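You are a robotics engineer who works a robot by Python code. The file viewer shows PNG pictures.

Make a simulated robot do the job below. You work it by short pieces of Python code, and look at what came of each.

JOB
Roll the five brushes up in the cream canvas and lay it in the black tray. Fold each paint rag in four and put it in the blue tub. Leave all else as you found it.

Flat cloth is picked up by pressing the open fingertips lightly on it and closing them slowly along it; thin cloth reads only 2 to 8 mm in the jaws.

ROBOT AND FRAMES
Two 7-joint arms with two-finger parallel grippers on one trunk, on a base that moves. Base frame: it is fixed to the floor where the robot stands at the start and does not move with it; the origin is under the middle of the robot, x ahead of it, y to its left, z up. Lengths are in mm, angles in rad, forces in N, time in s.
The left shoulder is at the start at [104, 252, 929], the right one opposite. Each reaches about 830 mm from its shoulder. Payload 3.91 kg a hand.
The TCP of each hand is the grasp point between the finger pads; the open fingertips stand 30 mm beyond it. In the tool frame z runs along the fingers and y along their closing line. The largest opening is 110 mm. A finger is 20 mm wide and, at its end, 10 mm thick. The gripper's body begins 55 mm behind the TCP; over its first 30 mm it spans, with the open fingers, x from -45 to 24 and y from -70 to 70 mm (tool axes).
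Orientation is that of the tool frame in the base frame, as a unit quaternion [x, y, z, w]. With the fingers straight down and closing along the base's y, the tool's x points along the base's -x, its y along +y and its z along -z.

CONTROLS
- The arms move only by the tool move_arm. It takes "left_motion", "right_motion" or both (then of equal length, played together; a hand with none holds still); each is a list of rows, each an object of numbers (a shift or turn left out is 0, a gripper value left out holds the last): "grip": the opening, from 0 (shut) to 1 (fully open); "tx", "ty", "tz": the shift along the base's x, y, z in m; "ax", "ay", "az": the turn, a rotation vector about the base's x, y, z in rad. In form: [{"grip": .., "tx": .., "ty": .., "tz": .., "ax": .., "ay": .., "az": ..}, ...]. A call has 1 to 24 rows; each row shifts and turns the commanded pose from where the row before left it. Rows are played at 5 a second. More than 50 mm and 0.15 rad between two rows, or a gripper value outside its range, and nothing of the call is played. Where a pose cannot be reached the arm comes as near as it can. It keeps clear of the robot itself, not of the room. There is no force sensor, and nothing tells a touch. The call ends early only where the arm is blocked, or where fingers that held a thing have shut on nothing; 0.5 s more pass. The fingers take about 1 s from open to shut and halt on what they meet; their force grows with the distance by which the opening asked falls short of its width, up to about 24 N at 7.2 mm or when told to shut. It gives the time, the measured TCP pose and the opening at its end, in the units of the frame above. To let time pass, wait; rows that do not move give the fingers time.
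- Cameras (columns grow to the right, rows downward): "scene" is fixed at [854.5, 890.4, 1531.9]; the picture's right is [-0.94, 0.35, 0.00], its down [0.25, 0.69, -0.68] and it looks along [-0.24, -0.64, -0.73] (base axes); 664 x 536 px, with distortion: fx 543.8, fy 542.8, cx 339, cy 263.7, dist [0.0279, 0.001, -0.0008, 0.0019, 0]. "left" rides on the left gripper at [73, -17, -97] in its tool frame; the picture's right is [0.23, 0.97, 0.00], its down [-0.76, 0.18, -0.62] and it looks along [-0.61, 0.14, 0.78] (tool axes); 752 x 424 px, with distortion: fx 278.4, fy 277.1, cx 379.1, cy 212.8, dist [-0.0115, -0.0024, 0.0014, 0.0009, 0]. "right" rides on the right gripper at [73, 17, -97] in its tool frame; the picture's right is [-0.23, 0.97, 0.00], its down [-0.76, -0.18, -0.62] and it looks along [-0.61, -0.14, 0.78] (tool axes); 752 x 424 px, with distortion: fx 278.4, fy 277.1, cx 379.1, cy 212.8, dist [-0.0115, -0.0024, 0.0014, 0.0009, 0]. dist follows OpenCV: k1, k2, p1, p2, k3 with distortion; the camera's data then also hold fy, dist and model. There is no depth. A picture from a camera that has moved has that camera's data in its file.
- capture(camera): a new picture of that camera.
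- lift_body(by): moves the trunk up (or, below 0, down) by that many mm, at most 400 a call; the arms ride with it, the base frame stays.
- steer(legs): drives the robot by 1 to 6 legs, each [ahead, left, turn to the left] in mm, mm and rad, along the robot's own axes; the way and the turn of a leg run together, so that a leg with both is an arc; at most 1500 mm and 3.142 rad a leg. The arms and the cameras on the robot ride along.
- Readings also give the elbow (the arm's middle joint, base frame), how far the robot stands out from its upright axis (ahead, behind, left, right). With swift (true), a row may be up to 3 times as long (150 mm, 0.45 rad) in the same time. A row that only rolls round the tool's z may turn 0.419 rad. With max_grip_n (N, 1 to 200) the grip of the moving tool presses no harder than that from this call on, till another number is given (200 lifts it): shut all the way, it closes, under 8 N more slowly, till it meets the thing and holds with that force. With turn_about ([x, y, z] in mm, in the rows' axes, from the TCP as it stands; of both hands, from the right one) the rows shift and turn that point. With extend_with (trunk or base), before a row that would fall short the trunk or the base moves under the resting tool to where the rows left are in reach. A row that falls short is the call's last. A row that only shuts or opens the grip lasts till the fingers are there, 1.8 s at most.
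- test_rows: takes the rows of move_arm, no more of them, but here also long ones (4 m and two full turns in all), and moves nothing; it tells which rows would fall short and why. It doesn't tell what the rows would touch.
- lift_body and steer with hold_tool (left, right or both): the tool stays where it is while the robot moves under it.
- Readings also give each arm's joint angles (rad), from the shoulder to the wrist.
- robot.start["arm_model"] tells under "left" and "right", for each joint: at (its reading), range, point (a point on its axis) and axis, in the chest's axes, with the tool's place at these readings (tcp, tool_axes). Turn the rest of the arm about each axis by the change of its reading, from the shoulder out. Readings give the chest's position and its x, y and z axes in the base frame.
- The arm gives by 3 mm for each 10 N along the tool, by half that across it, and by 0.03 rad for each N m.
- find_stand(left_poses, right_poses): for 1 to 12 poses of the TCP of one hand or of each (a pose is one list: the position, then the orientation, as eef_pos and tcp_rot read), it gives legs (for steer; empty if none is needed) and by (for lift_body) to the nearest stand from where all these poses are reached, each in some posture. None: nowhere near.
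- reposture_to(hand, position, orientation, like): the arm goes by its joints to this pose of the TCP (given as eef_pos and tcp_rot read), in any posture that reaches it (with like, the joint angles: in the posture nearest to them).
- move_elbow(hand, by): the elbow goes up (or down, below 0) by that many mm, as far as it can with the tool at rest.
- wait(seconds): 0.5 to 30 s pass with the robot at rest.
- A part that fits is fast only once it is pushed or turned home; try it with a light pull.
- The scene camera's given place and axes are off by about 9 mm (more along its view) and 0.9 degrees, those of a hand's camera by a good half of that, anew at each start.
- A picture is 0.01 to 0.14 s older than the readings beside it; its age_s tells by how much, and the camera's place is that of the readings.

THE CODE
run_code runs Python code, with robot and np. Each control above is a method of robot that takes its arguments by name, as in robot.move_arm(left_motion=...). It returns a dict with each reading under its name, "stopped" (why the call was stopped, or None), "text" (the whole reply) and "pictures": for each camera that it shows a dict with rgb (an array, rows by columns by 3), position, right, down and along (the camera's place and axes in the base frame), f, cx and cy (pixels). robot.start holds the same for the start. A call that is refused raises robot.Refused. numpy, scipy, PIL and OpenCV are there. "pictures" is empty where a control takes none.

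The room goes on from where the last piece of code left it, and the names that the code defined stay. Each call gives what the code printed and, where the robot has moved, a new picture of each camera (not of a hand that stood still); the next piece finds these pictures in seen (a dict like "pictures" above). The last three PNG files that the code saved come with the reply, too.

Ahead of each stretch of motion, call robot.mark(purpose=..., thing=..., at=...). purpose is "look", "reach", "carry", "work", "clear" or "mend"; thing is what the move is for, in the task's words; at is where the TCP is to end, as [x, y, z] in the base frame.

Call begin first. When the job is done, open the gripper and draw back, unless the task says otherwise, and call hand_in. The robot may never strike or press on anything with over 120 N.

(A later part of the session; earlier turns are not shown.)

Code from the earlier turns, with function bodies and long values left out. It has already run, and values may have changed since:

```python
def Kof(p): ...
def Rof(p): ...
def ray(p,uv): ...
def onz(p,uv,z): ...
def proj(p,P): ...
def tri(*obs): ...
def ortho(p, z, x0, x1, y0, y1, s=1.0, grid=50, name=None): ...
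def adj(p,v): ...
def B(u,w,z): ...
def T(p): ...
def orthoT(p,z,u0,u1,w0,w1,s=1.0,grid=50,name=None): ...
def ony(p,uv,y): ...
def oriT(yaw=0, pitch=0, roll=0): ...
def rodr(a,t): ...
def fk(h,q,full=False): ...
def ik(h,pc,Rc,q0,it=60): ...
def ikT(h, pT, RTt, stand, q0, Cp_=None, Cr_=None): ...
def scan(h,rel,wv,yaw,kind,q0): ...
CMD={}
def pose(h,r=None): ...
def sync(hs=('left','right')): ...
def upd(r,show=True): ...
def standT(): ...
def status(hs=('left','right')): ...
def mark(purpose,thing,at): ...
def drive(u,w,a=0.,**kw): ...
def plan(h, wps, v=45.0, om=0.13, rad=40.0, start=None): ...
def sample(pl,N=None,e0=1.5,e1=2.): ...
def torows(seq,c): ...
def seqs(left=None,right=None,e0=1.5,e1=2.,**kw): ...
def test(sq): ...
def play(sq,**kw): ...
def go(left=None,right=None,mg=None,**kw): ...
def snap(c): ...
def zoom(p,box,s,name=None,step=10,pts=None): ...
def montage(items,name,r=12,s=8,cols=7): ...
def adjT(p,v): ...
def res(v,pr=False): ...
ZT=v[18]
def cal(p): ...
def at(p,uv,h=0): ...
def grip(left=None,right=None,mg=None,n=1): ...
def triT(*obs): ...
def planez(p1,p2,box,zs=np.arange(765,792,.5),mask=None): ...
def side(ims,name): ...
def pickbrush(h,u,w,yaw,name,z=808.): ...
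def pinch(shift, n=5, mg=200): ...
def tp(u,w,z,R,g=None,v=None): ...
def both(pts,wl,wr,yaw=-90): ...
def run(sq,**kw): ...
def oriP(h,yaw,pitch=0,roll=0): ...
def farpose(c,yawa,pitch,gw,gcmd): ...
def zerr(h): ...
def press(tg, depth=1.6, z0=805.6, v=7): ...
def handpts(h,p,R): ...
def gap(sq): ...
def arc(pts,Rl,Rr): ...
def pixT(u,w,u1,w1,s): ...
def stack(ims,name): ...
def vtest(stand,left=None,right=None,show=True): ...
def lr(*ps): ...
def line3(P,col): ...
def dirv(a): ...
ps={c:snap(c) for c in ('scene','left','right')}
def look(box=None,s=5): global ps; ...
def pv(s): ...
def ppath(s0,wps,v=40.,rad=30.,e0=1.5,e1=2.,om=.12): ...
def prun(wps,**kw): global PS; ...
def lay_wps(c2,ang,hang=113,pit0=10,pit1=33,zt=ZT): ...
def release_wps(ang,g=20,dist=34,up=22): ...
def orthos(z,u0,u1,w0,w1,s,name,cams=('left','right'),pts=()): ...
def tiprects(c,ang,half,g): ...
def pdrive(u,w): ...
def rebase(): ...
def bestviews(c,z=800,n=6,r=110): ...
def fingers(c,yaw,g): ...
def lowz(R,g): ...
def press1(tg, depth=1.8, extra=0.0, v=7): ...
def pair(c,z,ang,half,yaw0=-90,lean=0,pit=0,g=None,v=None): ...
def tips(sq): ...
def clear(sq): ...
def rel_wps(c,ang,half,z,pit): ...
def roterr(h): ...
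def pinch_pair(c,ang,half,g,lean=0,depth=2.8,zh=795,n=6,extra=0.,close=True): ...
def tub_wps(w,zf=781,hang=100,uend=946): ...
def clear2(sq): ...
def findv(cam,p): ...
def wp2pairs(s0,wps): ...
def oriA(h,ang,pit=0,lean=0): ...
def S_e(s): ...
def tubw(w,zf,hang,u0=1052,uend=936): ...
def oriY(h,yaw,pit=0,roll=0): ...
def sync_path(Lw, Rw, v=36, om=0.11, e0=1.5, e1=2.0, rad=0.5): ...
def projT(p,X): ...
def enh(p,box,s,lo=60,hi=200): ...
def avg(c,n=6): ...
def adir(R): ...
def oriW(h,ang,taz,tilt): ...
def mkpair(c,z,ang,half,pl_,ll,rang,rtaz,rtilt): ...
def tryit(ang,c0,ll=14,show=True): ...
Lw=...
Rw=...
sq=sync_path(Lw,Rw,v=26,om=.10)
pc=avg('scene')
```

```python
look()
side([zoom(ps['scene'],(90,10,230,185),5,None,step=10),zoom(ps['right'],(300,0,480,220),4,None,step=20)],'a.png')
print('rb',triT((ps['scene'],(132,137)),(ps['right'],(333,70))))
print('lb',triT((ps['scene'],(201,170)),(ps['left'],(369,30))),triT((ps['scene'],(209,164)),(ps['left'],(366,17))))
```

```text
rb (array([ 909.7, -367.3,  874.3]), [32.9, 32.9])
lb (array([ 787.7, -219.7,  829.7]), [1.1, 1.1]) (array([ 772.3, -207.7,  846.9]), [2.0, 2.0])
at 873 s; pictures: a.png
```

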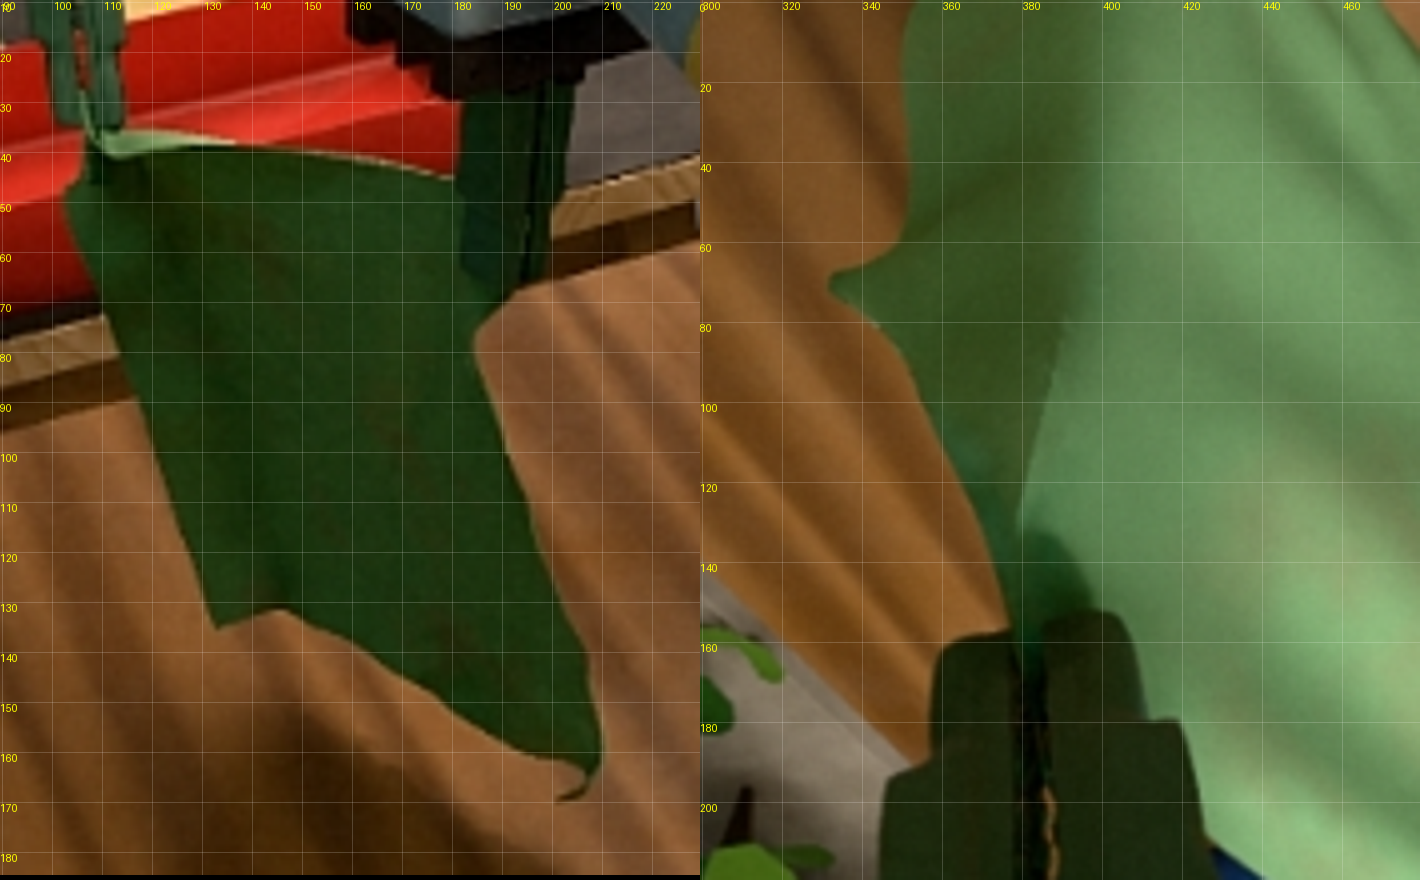

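```python
def mk2(c,z,ang,half,pit,ll,rang,rtaz,rtilt):
    n=dirv(ang+90);c=np.array(c,float)
    return tp(*(c+half*n),z,oriA('left',ang,pit,ll),0),tp(*(c-half*n),z,oriW('right',rang,rtaz,rtilt),0)
P=[mk2((872,-298),1046,10,107,-22,8,-197,-160,28),mk2((852,-302),1003,6,107,-22,6,-197,-160,26),mk2((765,-310),912,6,107,-22,4,-197,-150,20),mk2((675,-318),826,6,107,-22,2,-197,-140,16),mk2((622,-324),790,6,107,-20,0,-197,-130,14)]
sq=sync_path([p[0] for p in P],[p[1] for p in P],v=27,om=.1,rad=.4);print(len(sq['left']),test(sq),gap(sq),clear(sq),np.round(tips(sq)))
```

```text
19 right hand would fall short: row 11, 12, 13, 14, 15, 16, 17, 18 (row 11: joint 1, 7 at its end (1 is at the shoulder); short by 25.0 mm and 0.017 rad; another posture of the arm reaches the last pose; with extend_with the robot looks for a place from which the rows are in reach) 115 {'table': 69, 'tray': 226, 'tub': 350} [210. 210. 211. 213. 214. 214. 214. 214. 214. 214. 214. 214. 214. 214. 214. 214. 214. 214. 214.]
at 873 s; pictures: scene
```

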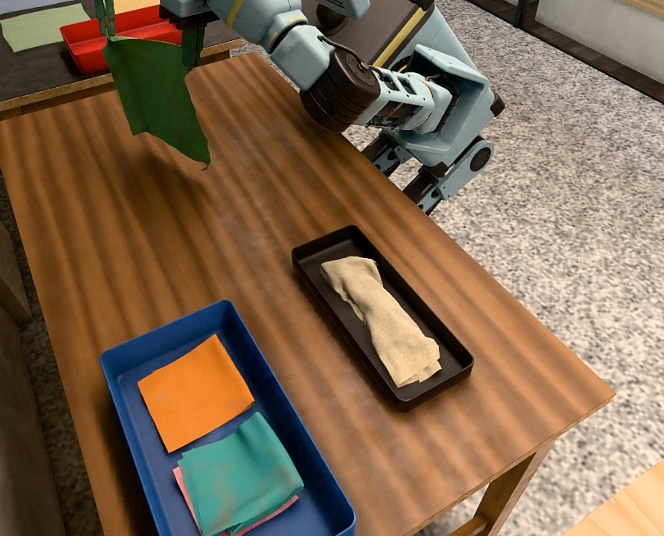

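```python
for A,cs_ in ((70,(795,-215)),(62,(815,-225))):
    d=dirv(A);c0=np.array(cs_,float)
    P=[mk2(c0+[5,-15],1052,A-12,106,-6,16,-196,-140,30),mk2(c0-22*d,1004,A,107,-8,12,-198,-135,28),mk2(c0-110*d,912,A,107,-12,8,-198,-125,22),mk2(c0-200*d,826,A,107,-16,4,-195,-115,20),mk2(c0-252*d,790,A,107,-18,2,-190,-105,20)]
    sq=sync_path([p[0] for p in P],[p[1] for p in P],v=27,om=.1,rad=.4);print(A,len(sq['left']),test(sq),gap(sq),clear(sq),np.round(tips(sq)).max(),np.round(tips(sq)).min())
```

```text
70 22 left hand would fall short: row 21, 22 (row 21: the arm would meet the robot's body; short by 20.0 mm and 0.017 rad; the last pose is in reach with the trunk moved by 100.0 mm; with extend_with the robot looks for a place from which the rows are in reach) 92 {'table': 72, 'tray': 337, 'tub': 411} 214.0 203.0
62 21 left hand would fall short: row 20, 21 (row 20: the arm would meet the robot's body; short by 4.0 mm and 0.0 rad; the last pose is in reach with the trunk moved by 50.0 mm; with extend_with the robot looks for a place from which the rows are in reach) 95 {'table': 72, 'tray': 331, 'tub': 395} 214.0 207.0
at 873 s; pictures: scene
```

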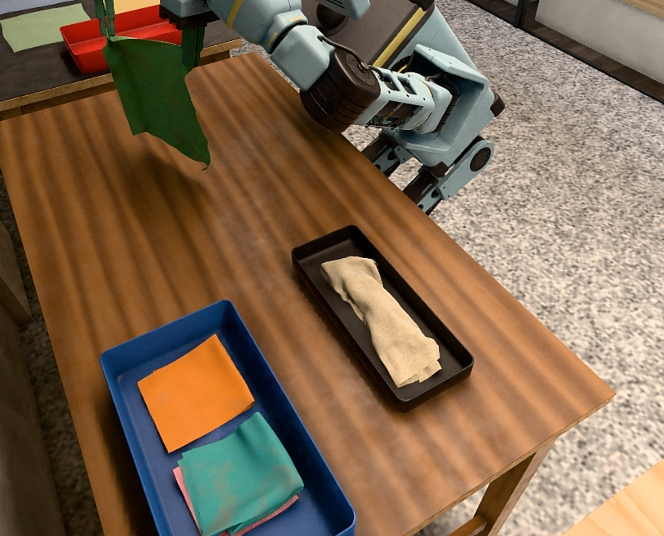

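```python
A=62;d=dirv(A);c0=np.array([822.,-198.])
P=[mk2(c0+[2,-25],1054,A-14,106,-6,16,-196,-140,30),mk2(c0-20*d,1008,A,107,-8,12,-198,-135,30),mk2(c0-110*d,914,A,107,-12,8,-198,-125,24),mk2(c0-200*d,826,A,107,-15,4,-195,-115,20),mk2(c0-252*d,790,A,107,-17,2,-190,-105,20)]
sq=sync_path([p[0] for p in P],[p[1] for p in P],v=26,om=.1,rad=.4);t=test(sq);print(A,len(sq['left']),t,gap(sq),clear(sq),np.round(tips(sq)).max(),np.round(tips(sq)).min())
cEnd=c0-252*d
mark('mend','green paint rag (lay it flat)',(*cEnd,820))
run(sq);status()
look((100,60,370,270),3.5)
orthos(ZT+2,540,940,-540,-100,1.8,'b.png',cams=('scene',))
orthos(ZT+2,540,940,-540,-100,1.8,'c.png',cams=('left','right'))
```

```text
62 21 every row is in reach 94 {'table': 73, 'tray': 313, 'tub': 380} 214.0 207.0
left at [ 604.8 -372.9  819.3] err [0.5 4.4 0.5] rot err [ 0.    -0.     0.008] w 2.2 q [ 2.59 -0.11 -1.59  1.82  1.8  -1.72  1.43] elb [ 650. -120. 1033.]
right at [ 796.  -479.5  818.9] err [0.6 1.1 0.7] rot err [-0.002 -0.002  0.003] w 2.7 q [ 2.25  0.8  -1.35  1.79 -1.43  1.45  2.74] elb [ 589. -775.  932.]
t 877.7 stand [ 232.722 -303.652   -0.009] chest [ 323.1 -303.3  940.9]
at 878 s; pictures: scene, right, left, a.png, b.png, c.png
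```

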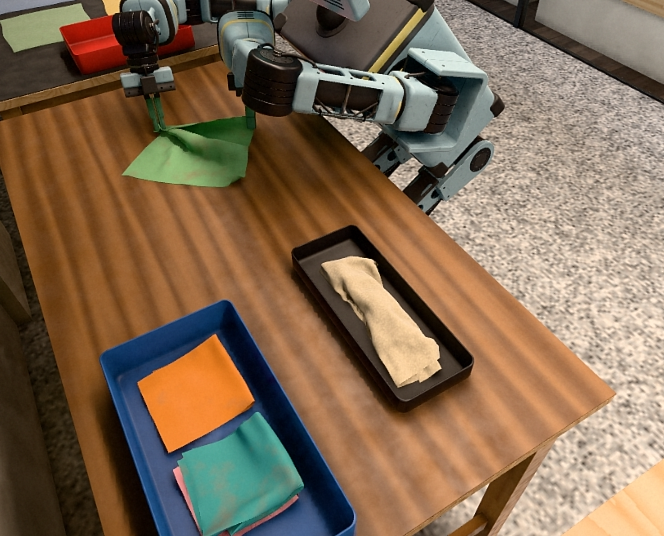

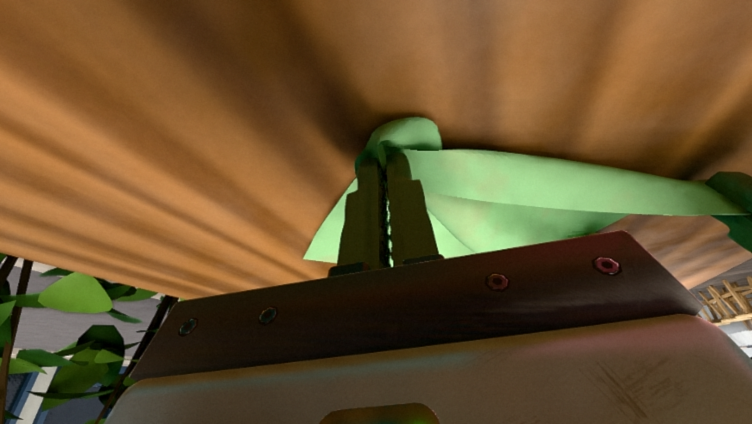

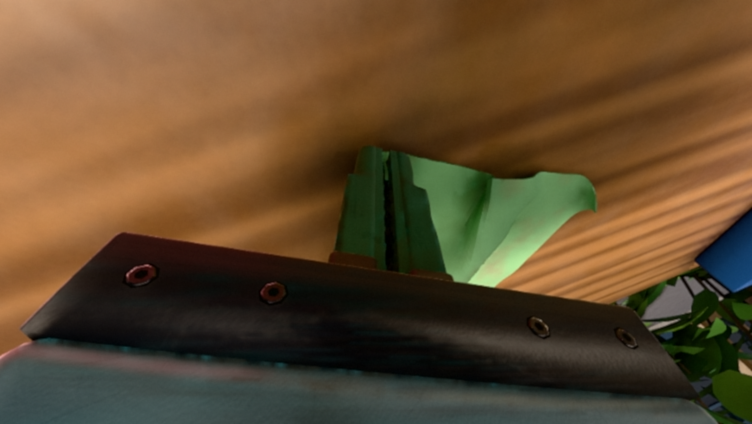

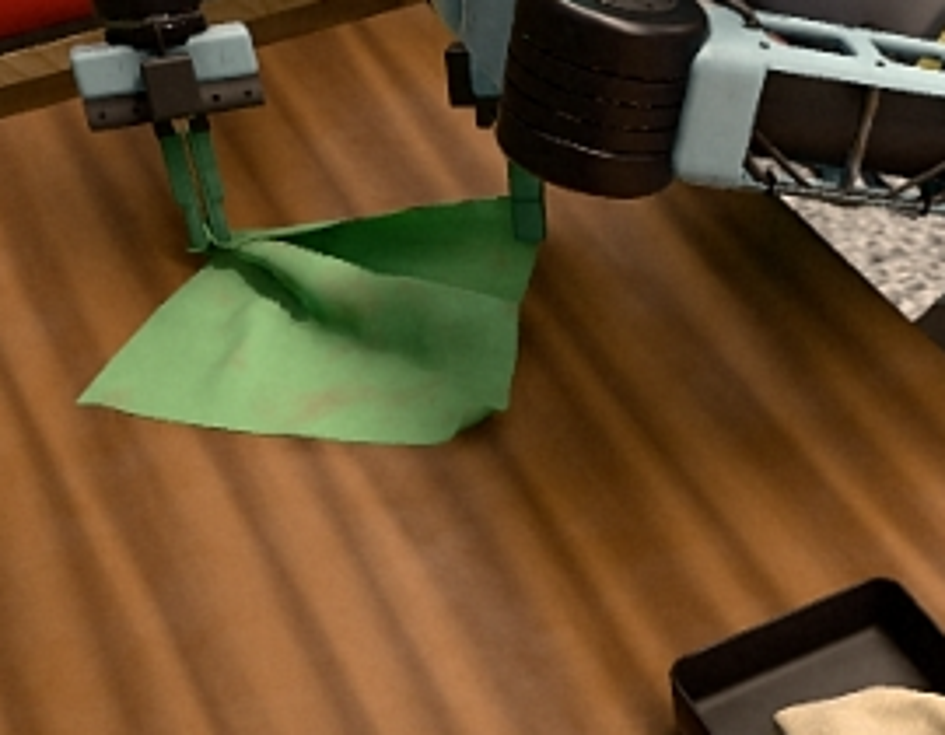

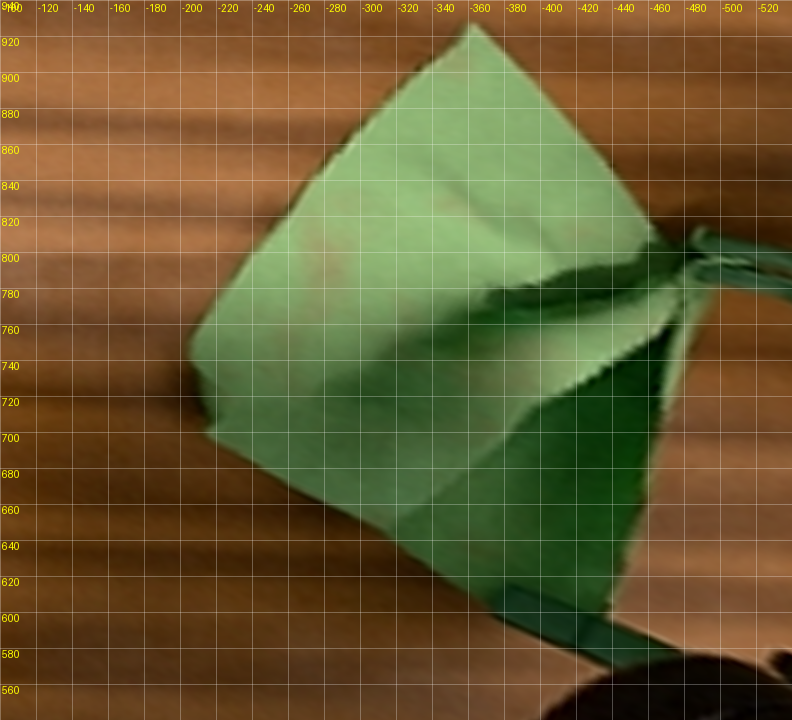

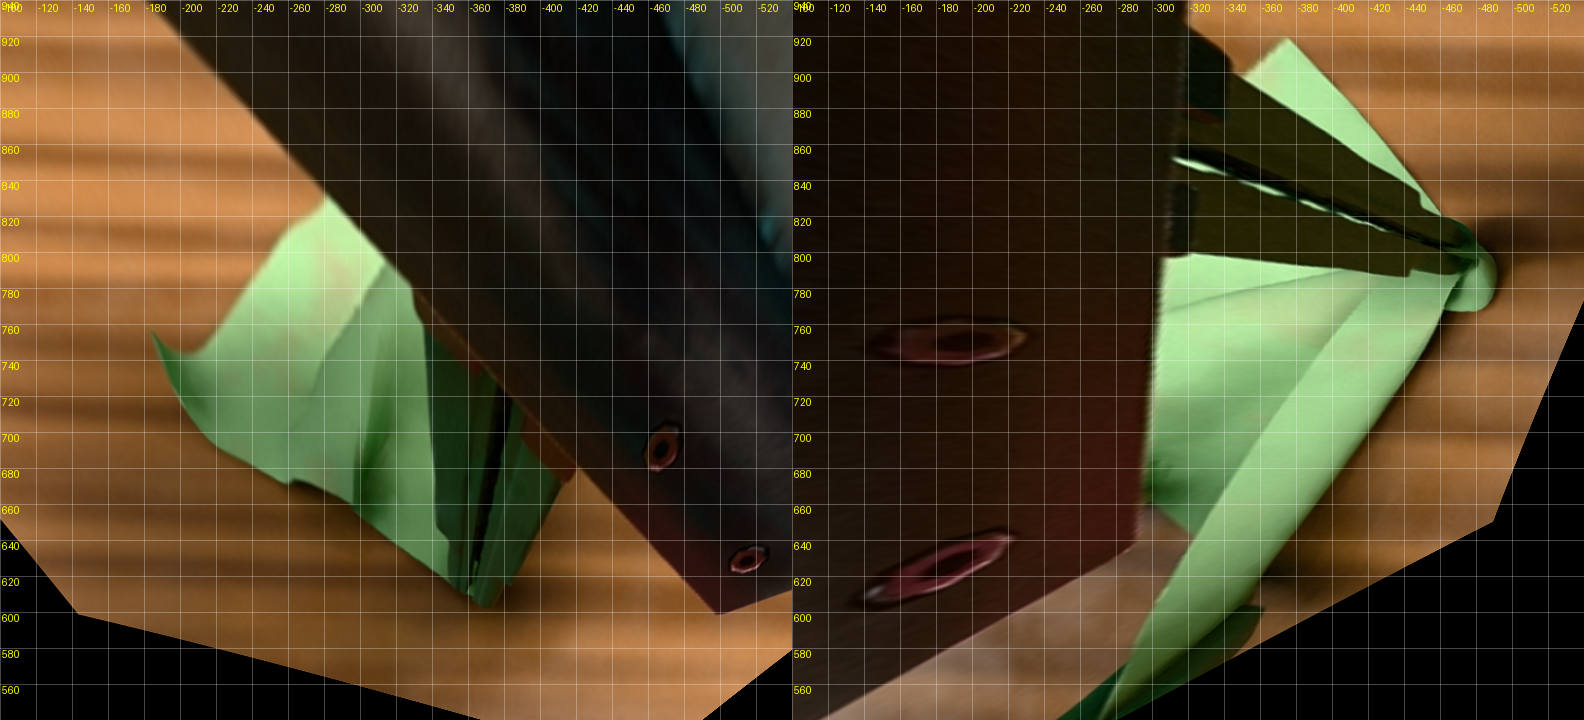

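```python
RLc=CMD['left'][1];RRc=CMD['right'][1]
tl=CMD['left'][0]+30*RLc[:,2];tr=CMD['right'][0]+30*RRc[:,2]
dl=np.r_[dirv(242),0]
Lw=[tp(*(tl+[0,0,2]),RLc,30),tp(*(tl+8*dl+[0,0,50]),oriA('left',60,-10,2),40),tp(650,-300,885,oriA('left',52,0,4),50),tp(700,-235,880,oriA('left',45,0,4),50)]
Rw=[tp(*(tr+[0,0,2]),RRc,30),tp(*(tr+[0,-10,55]),oriW('right',-180,-105,18),40),tp(815,-470,885,oriW('right',-75,-110,14),50),tp(850,-420,880,oriW('right',40,-130,12),50)]
sq=sync_path(Lw,Rw,v=28,om=.14,rad=.3);t=test(sq);print(len(sq['left']),t,gap(sq),clear(sq))
```

```text
32 every row is in reach 99 {'table': 82, 'tray': 277, 'tub': 355}
at 878 s; pictures: scene
```

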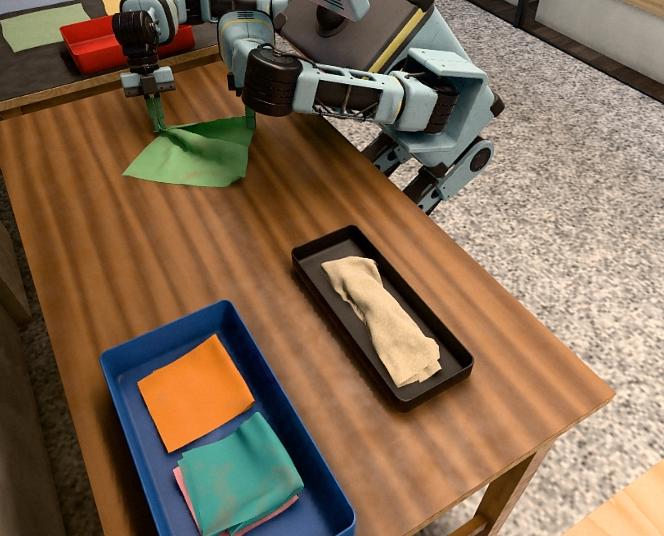

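```python
op={h:[[CMD[h][0]+[0,0,k*.7],CMD[h][1],g] for k,g in enumerate((12,24,32),1)] for h in CMD}
keep={h:list(CMD[h]) for h in CMD}
for h in CMD: CMD[h]=list(op[h][-1])
sq1=sync_path([Lw[1],tp(640,-310,885,oriA('left',52,0,4),50)],[Rw[1],tp(812,-485,885,oriW('right',-140,-110,14),50)],v=26,om=.14,rad=.3)
for h in CMD: CMD[h]=keep[h]
sq={h:op[h]+sq1[h] for h in CMD};print(len(sq['left']),gap(sq))
mark('clear','green paint rag',(812,-490,915))
run(sq);status()
look((100,60,370,270),3.5)
orthos(ZT+2,540,960,-580,-120,1.7,'b.png',cams=('scene',))
orthos(ZT+2,540,960,-580,-120,1.7,'c.png',cams=('left','right'))
```

```text
12 99
left at [ 639.4 -304.4  915.5] err [0.9 4.1 0.6] rot err [ 0.007  0.001 -0.   ] w 51.0 q [ 2.57  0.26 -1.33  1.91  1.91 -1.73  1.06] elb [ 652.    4. 1035.]
right at [ 809.6 -490.5  914.2] err [0.1 1.4 0.1] rot err [ 0.002  0.002 -0.   ] w 50.8 q [ 2.41  0.69 -1.27  1.61 -1.37  1.72  1.84] elb [ 605. -748.  978.]
t 890.6 stand [ 232.722 -303.652   -0.009] chest [ 322.9 -303.6  941.8]
at 891 s; pictures: scene, right, left, a.png, b.png, c.png
```

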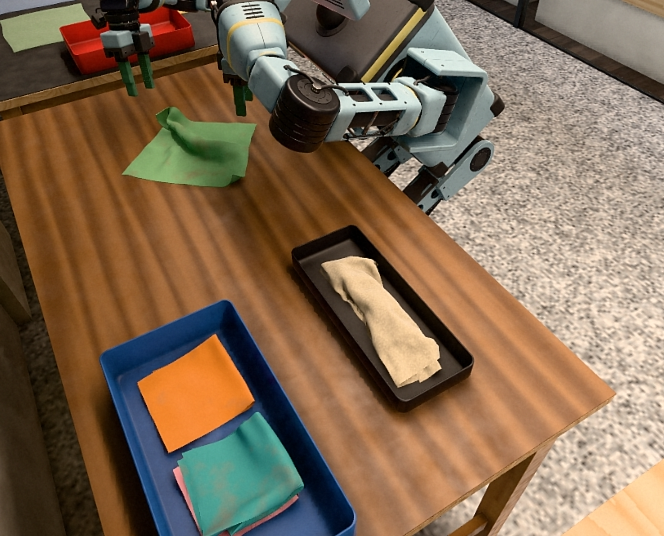

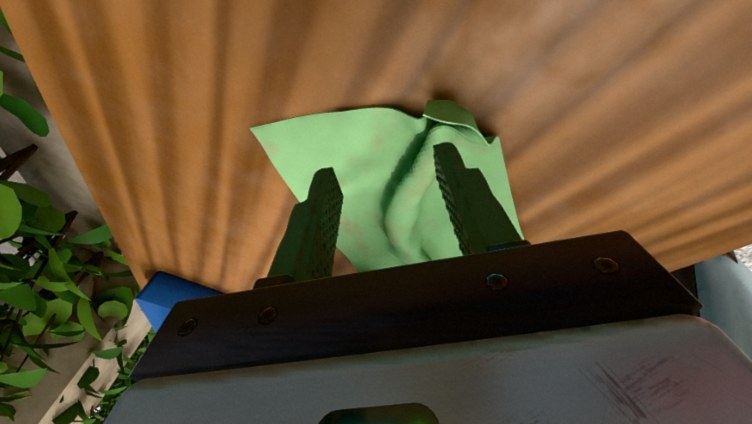

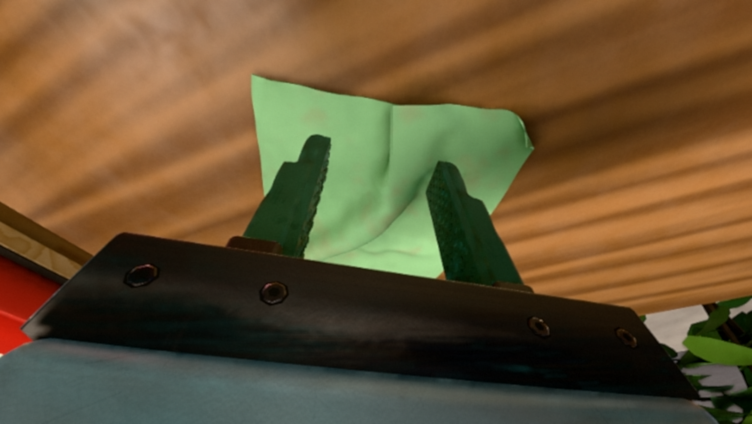

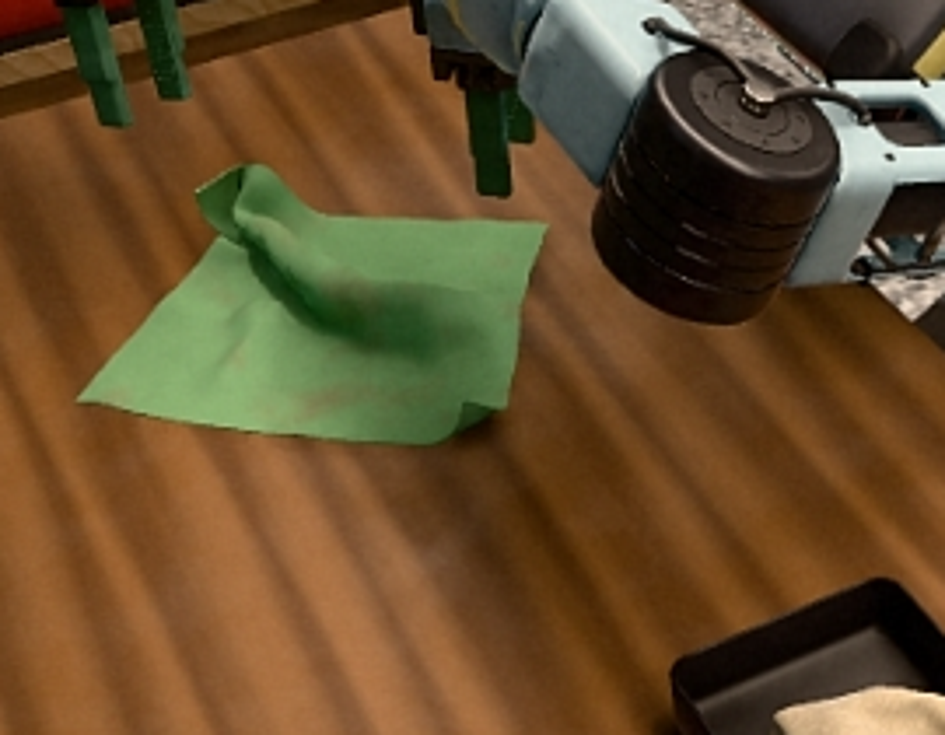

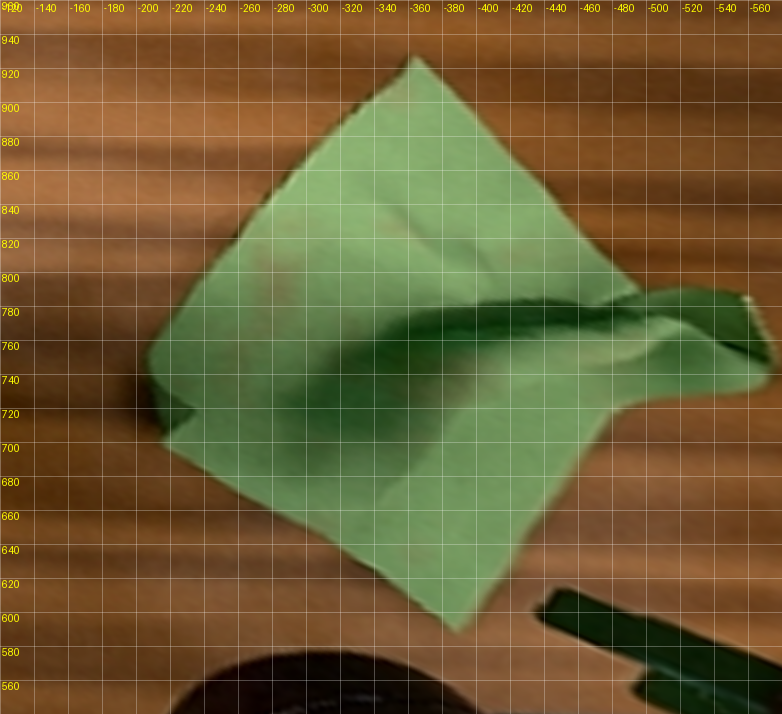

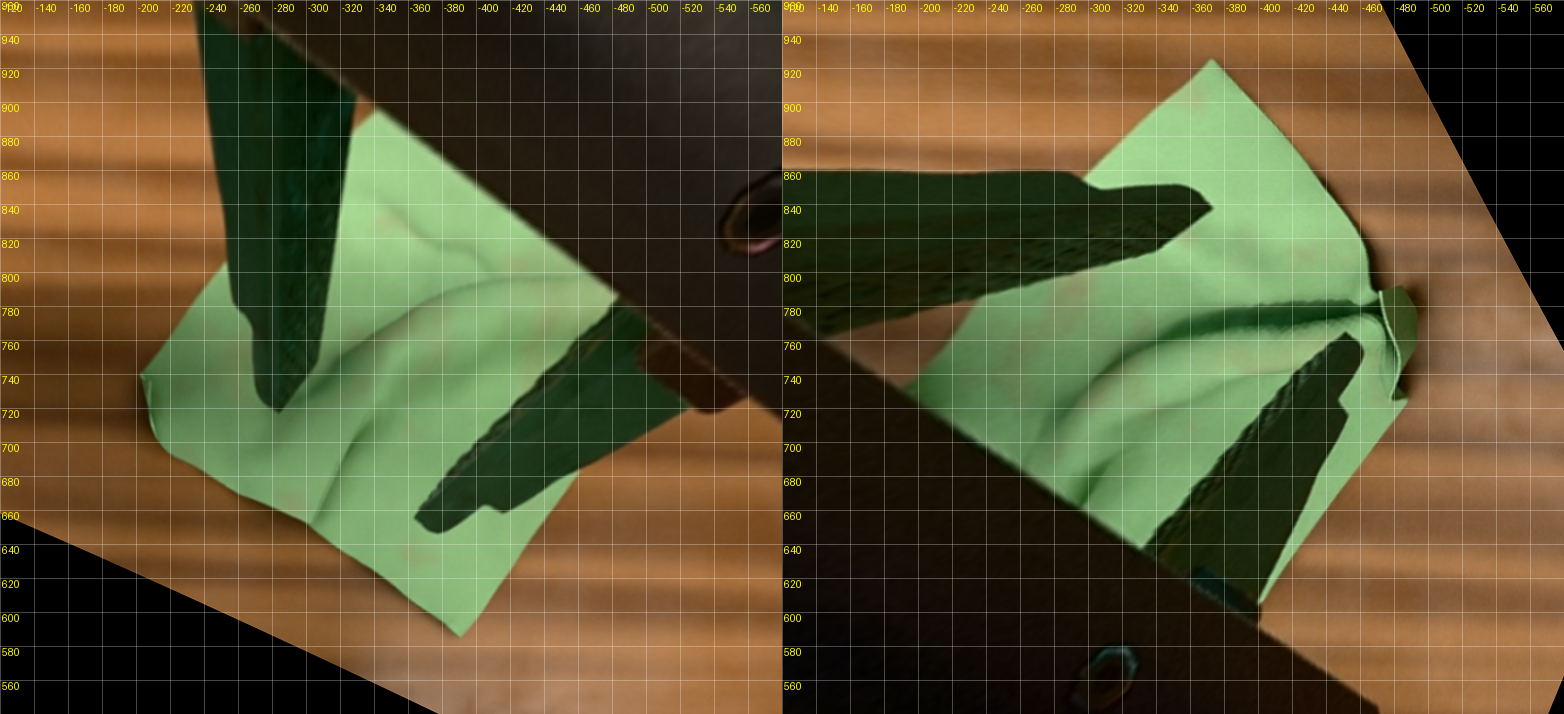

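```python
pL=np.array([616.,-387.]);pR=np.array([897.,-370.])
RLs=oriA('left',48,0,0);RRs=oriW('right',-20,-170,14)
Lw=[tp(625,-360,850,RLs,14),tp(*pL,795,RLs,6,20)]
Rw=[tp(865,-440,875,oriW('right',-85,-140,14),25),tp(*pR,795,RRs,6,20)]
sq=seqs(left=Lw,right=Rw,v=30,om=.145);print(len(sq['left']),test(sq),gap(sq),clear(sq))
print(test({'left':sq['left']+[list(tp(pL[0]-14,pL[1]-1,777,RLs,6))],'right':sq['right']+[list(tp(pR[0]+38,pR[1]+2,777,RRs,6))]}))
mark('mend','green paint rag (smooth the ruck)',(*pR,825))
run(sq);status()
look((100,60,370,270),3.5)
orthos(ZT+2,540,960,-580,-120,1.7,'c.png',cams=('left','right'),pts=[pL,pR])
```

```text
17 every row is in reach 84 {'table': 80, 'tray': 344, 'tub': 435}
every row is in reach
left at [ 616.9 -383.   825.5] err [0.7 3.8 0.5] rot err [ 0.005 -0.001  0.003] w 5.9 q [ 2.45  0.02 -1.48  1.82  1.78 -1.61  1.09] elb [666. -78. 995.]
right at [ 890.2 -370.6  823.4] err [ 0.3  0.7 -0.7] rot err [-0.003  0.003 -0.001] w 5.7 q [ 2.34  0.28 -1.45  1.31 -1.72  1.57 -0.21] elb [ 663. -622.  959.]
t 894.8 stand [ 232.722 -303.652   -0.009] chest [ 322.8 -303.6  942. ]
at 895 s; pictures: scene, right, left, a.png, c.png
```

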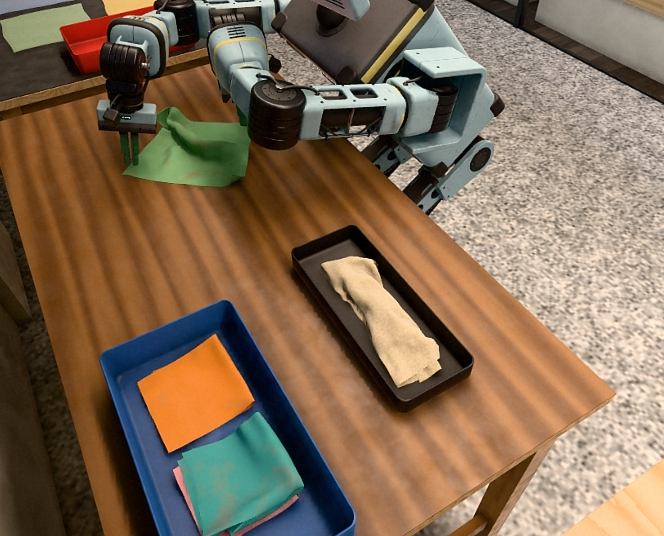

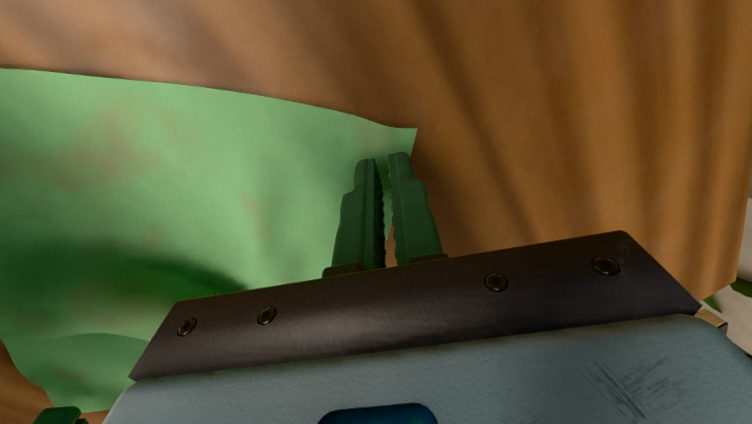

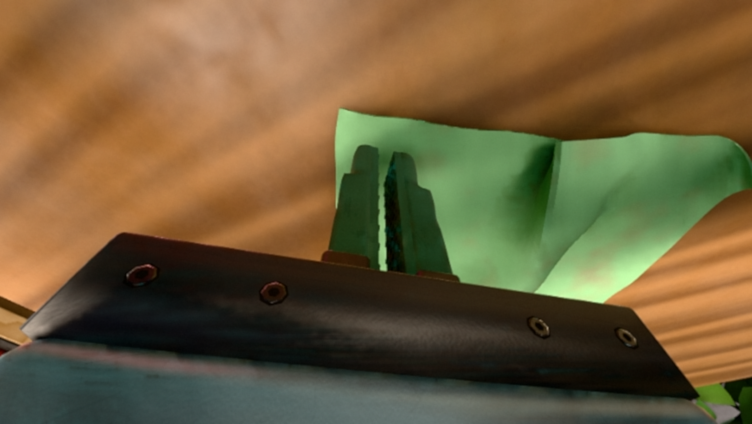

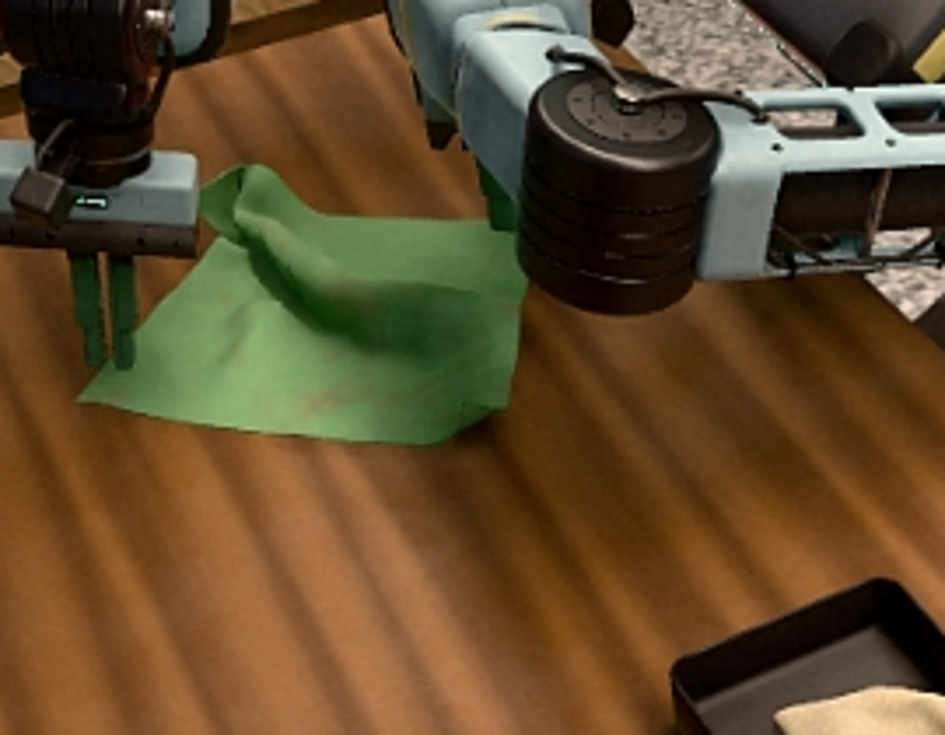

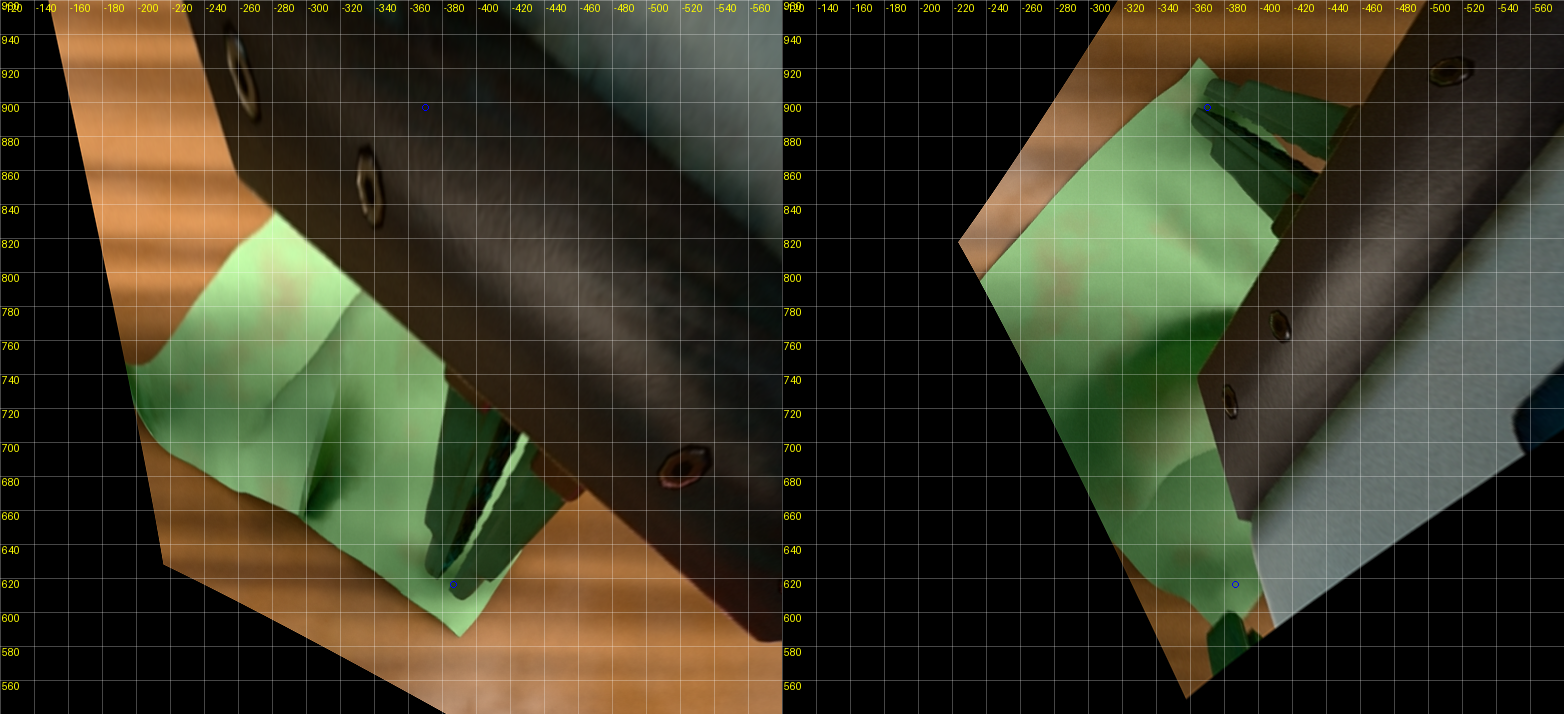

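```python
mark('mend','green paint rag (smooth the ruck)',(pR[0]+30,pR[1],807))
press1({'left':(pL[0]-2,pL[1]-4,RLs,6),'right':(pR[0],pR[1]+1,RRs,6)},depth=2.0,extra=0.)
sq=seqs(left=[(CMD['left'][0]+[-16,-2,0],None,None)],right=[(CMD['right'][0]+[35,4,0],None,None)],v=8)
run(sq);status()
look((80,60,350,270),3.5)
orthos(ZT+2,540,980,-600,-140,1.7,'b.png',cams=('scene',))
```

```text
give {'left': 2.8, 'right': 2.3} z {'left': 809.6, 'right': 810.0}
left at [ 599.6 -388.9  809.5] err [1.4 3.9 3.2] rot err [ 0.004 -0.005  0.003] w 5.7 q [ 2.45 -0.01 -1.51  1.86  1.77 -1.57  1.15] elb [667. -87. 992.]
right at [ 924.5 -365.1  810. ] err [-0.4  1.2  2. ] rot err [-0.003  0.003 -0.001] w 5.7 q [ 2.33  0.19 -1.46  1.1  -1.73  1.53 -0.33] elb [ 668. -593.  952.]
t 897.5 stand [ 232.722 -303.652   -0.009] chest [ 322.5 -303.6  941.1]
at 897 s; pictures: scene, right, left, a.png, b.png
```

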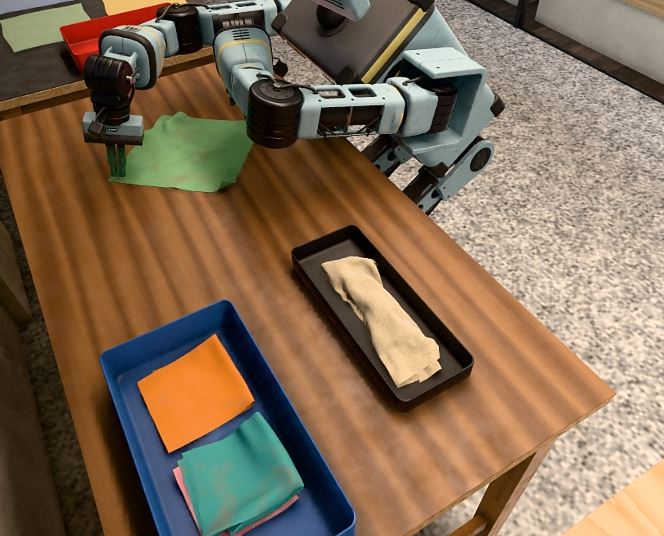

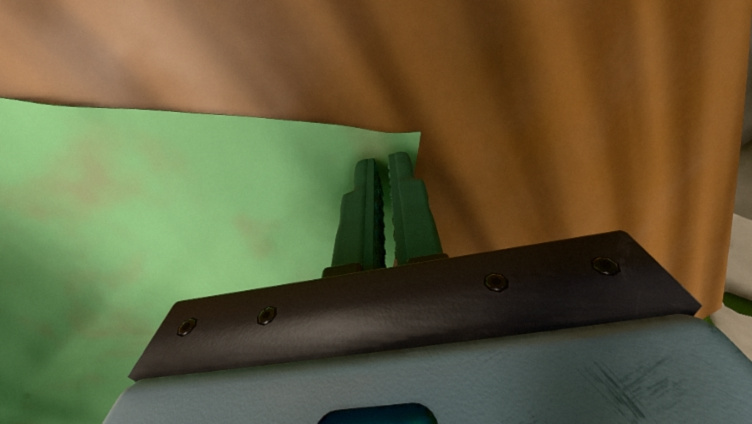

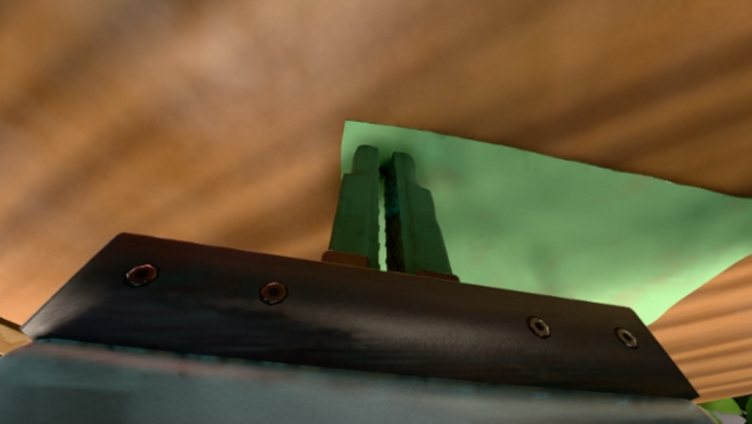

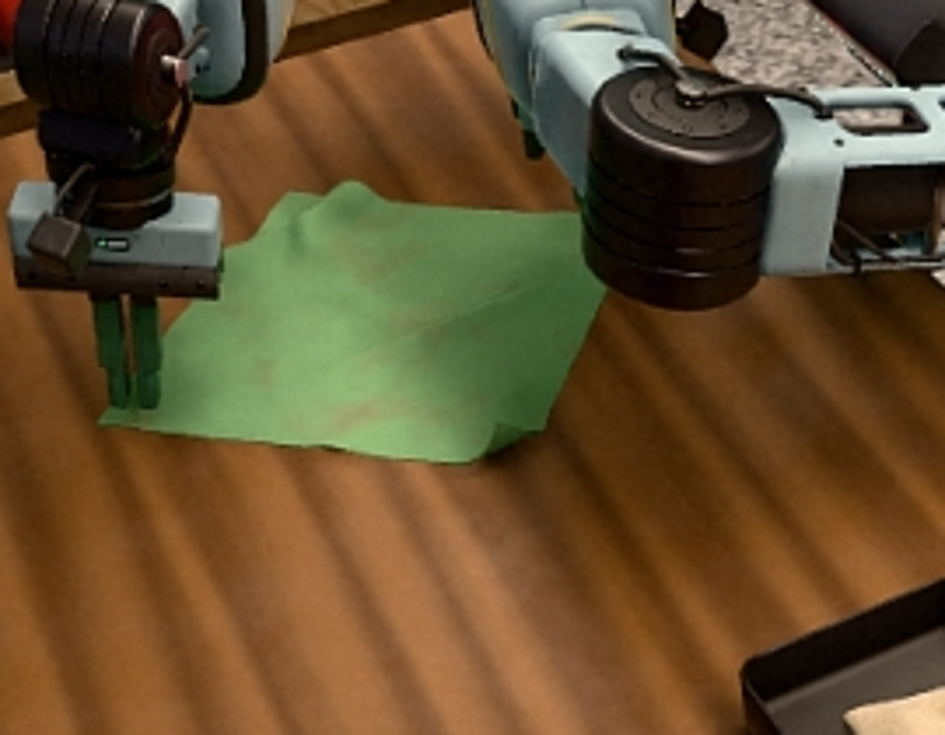

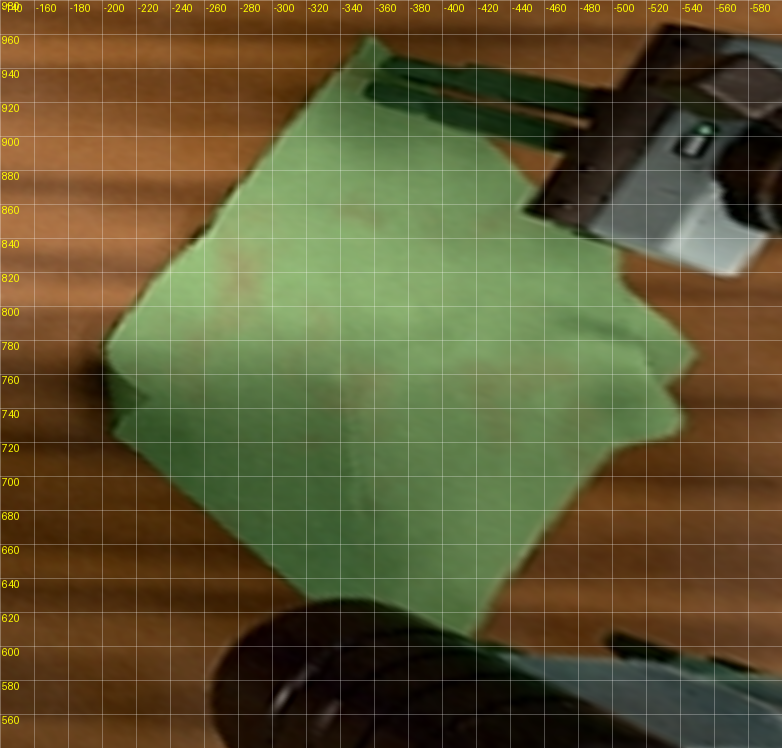

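```python
cF=np.array([764.5,-375.]);aF=50.
P=pair(cF,808,aF,126,g=52)
tl=CMD['left'][0]+30*CMD['left'][1][:,2];tr=CMD['right'][0]+30*CMD['right'][1][:,2]
Lw=[tp(*(tl+[3,4,34]),RLs,12,18),tp(645,-325,830,oriA('left',50,0,0),40),P['left']]
Rw=[tp(*(tr+[-2,-4,34]),oriW('right',-15,-170,13),12,18),tp(895,-420,835,oriW('right',22,-170,6),40),P['right']]
sq=seqs(left=Lw,right=Rw,v=28,om=.14,rad=20);print(len(sq['left']),test(sq),gap(sq),clear(sq))
mark('reach','green paint rag (first fold)',(*cF,838))
run(sq);status()
look((80,60,350,270),3.5)
R_=tiprects(cF,aF,126,52)
orthos(ZT+2,540,980,-600,-140,1.7,'c.png',cams=('left','right'),pts=R_)
```

```text
12 every row is in reach 114 {'table': 70, 'tray': 306, 'tub': 406}
left at [ 668.5 -289.4  838.9] err [0.3 4.4 0.9] rot err [-0.001 -0.     0.001] w 50.5 q [ 2.45  0.31 -1.46  1.92  1.8  -1.66  0.94] elb [661.  18. 992.]
right at [ 861.6 -455.5  837.7] err [ 0.6  0.4 -0.3] rot err [-0.    -0.     0.005] w 51.9 q [ 2.37  0.43 -1.44  1.32 -1.52  1.77 -1.56] elb [ 649. -669.  966.]
t 900.3 stand [ 232.623 -303.634   -0.009] chest [ 322.8 -303.5  941.3]
at 900 s; pictures: scene, right, left, a.png, c.png
```

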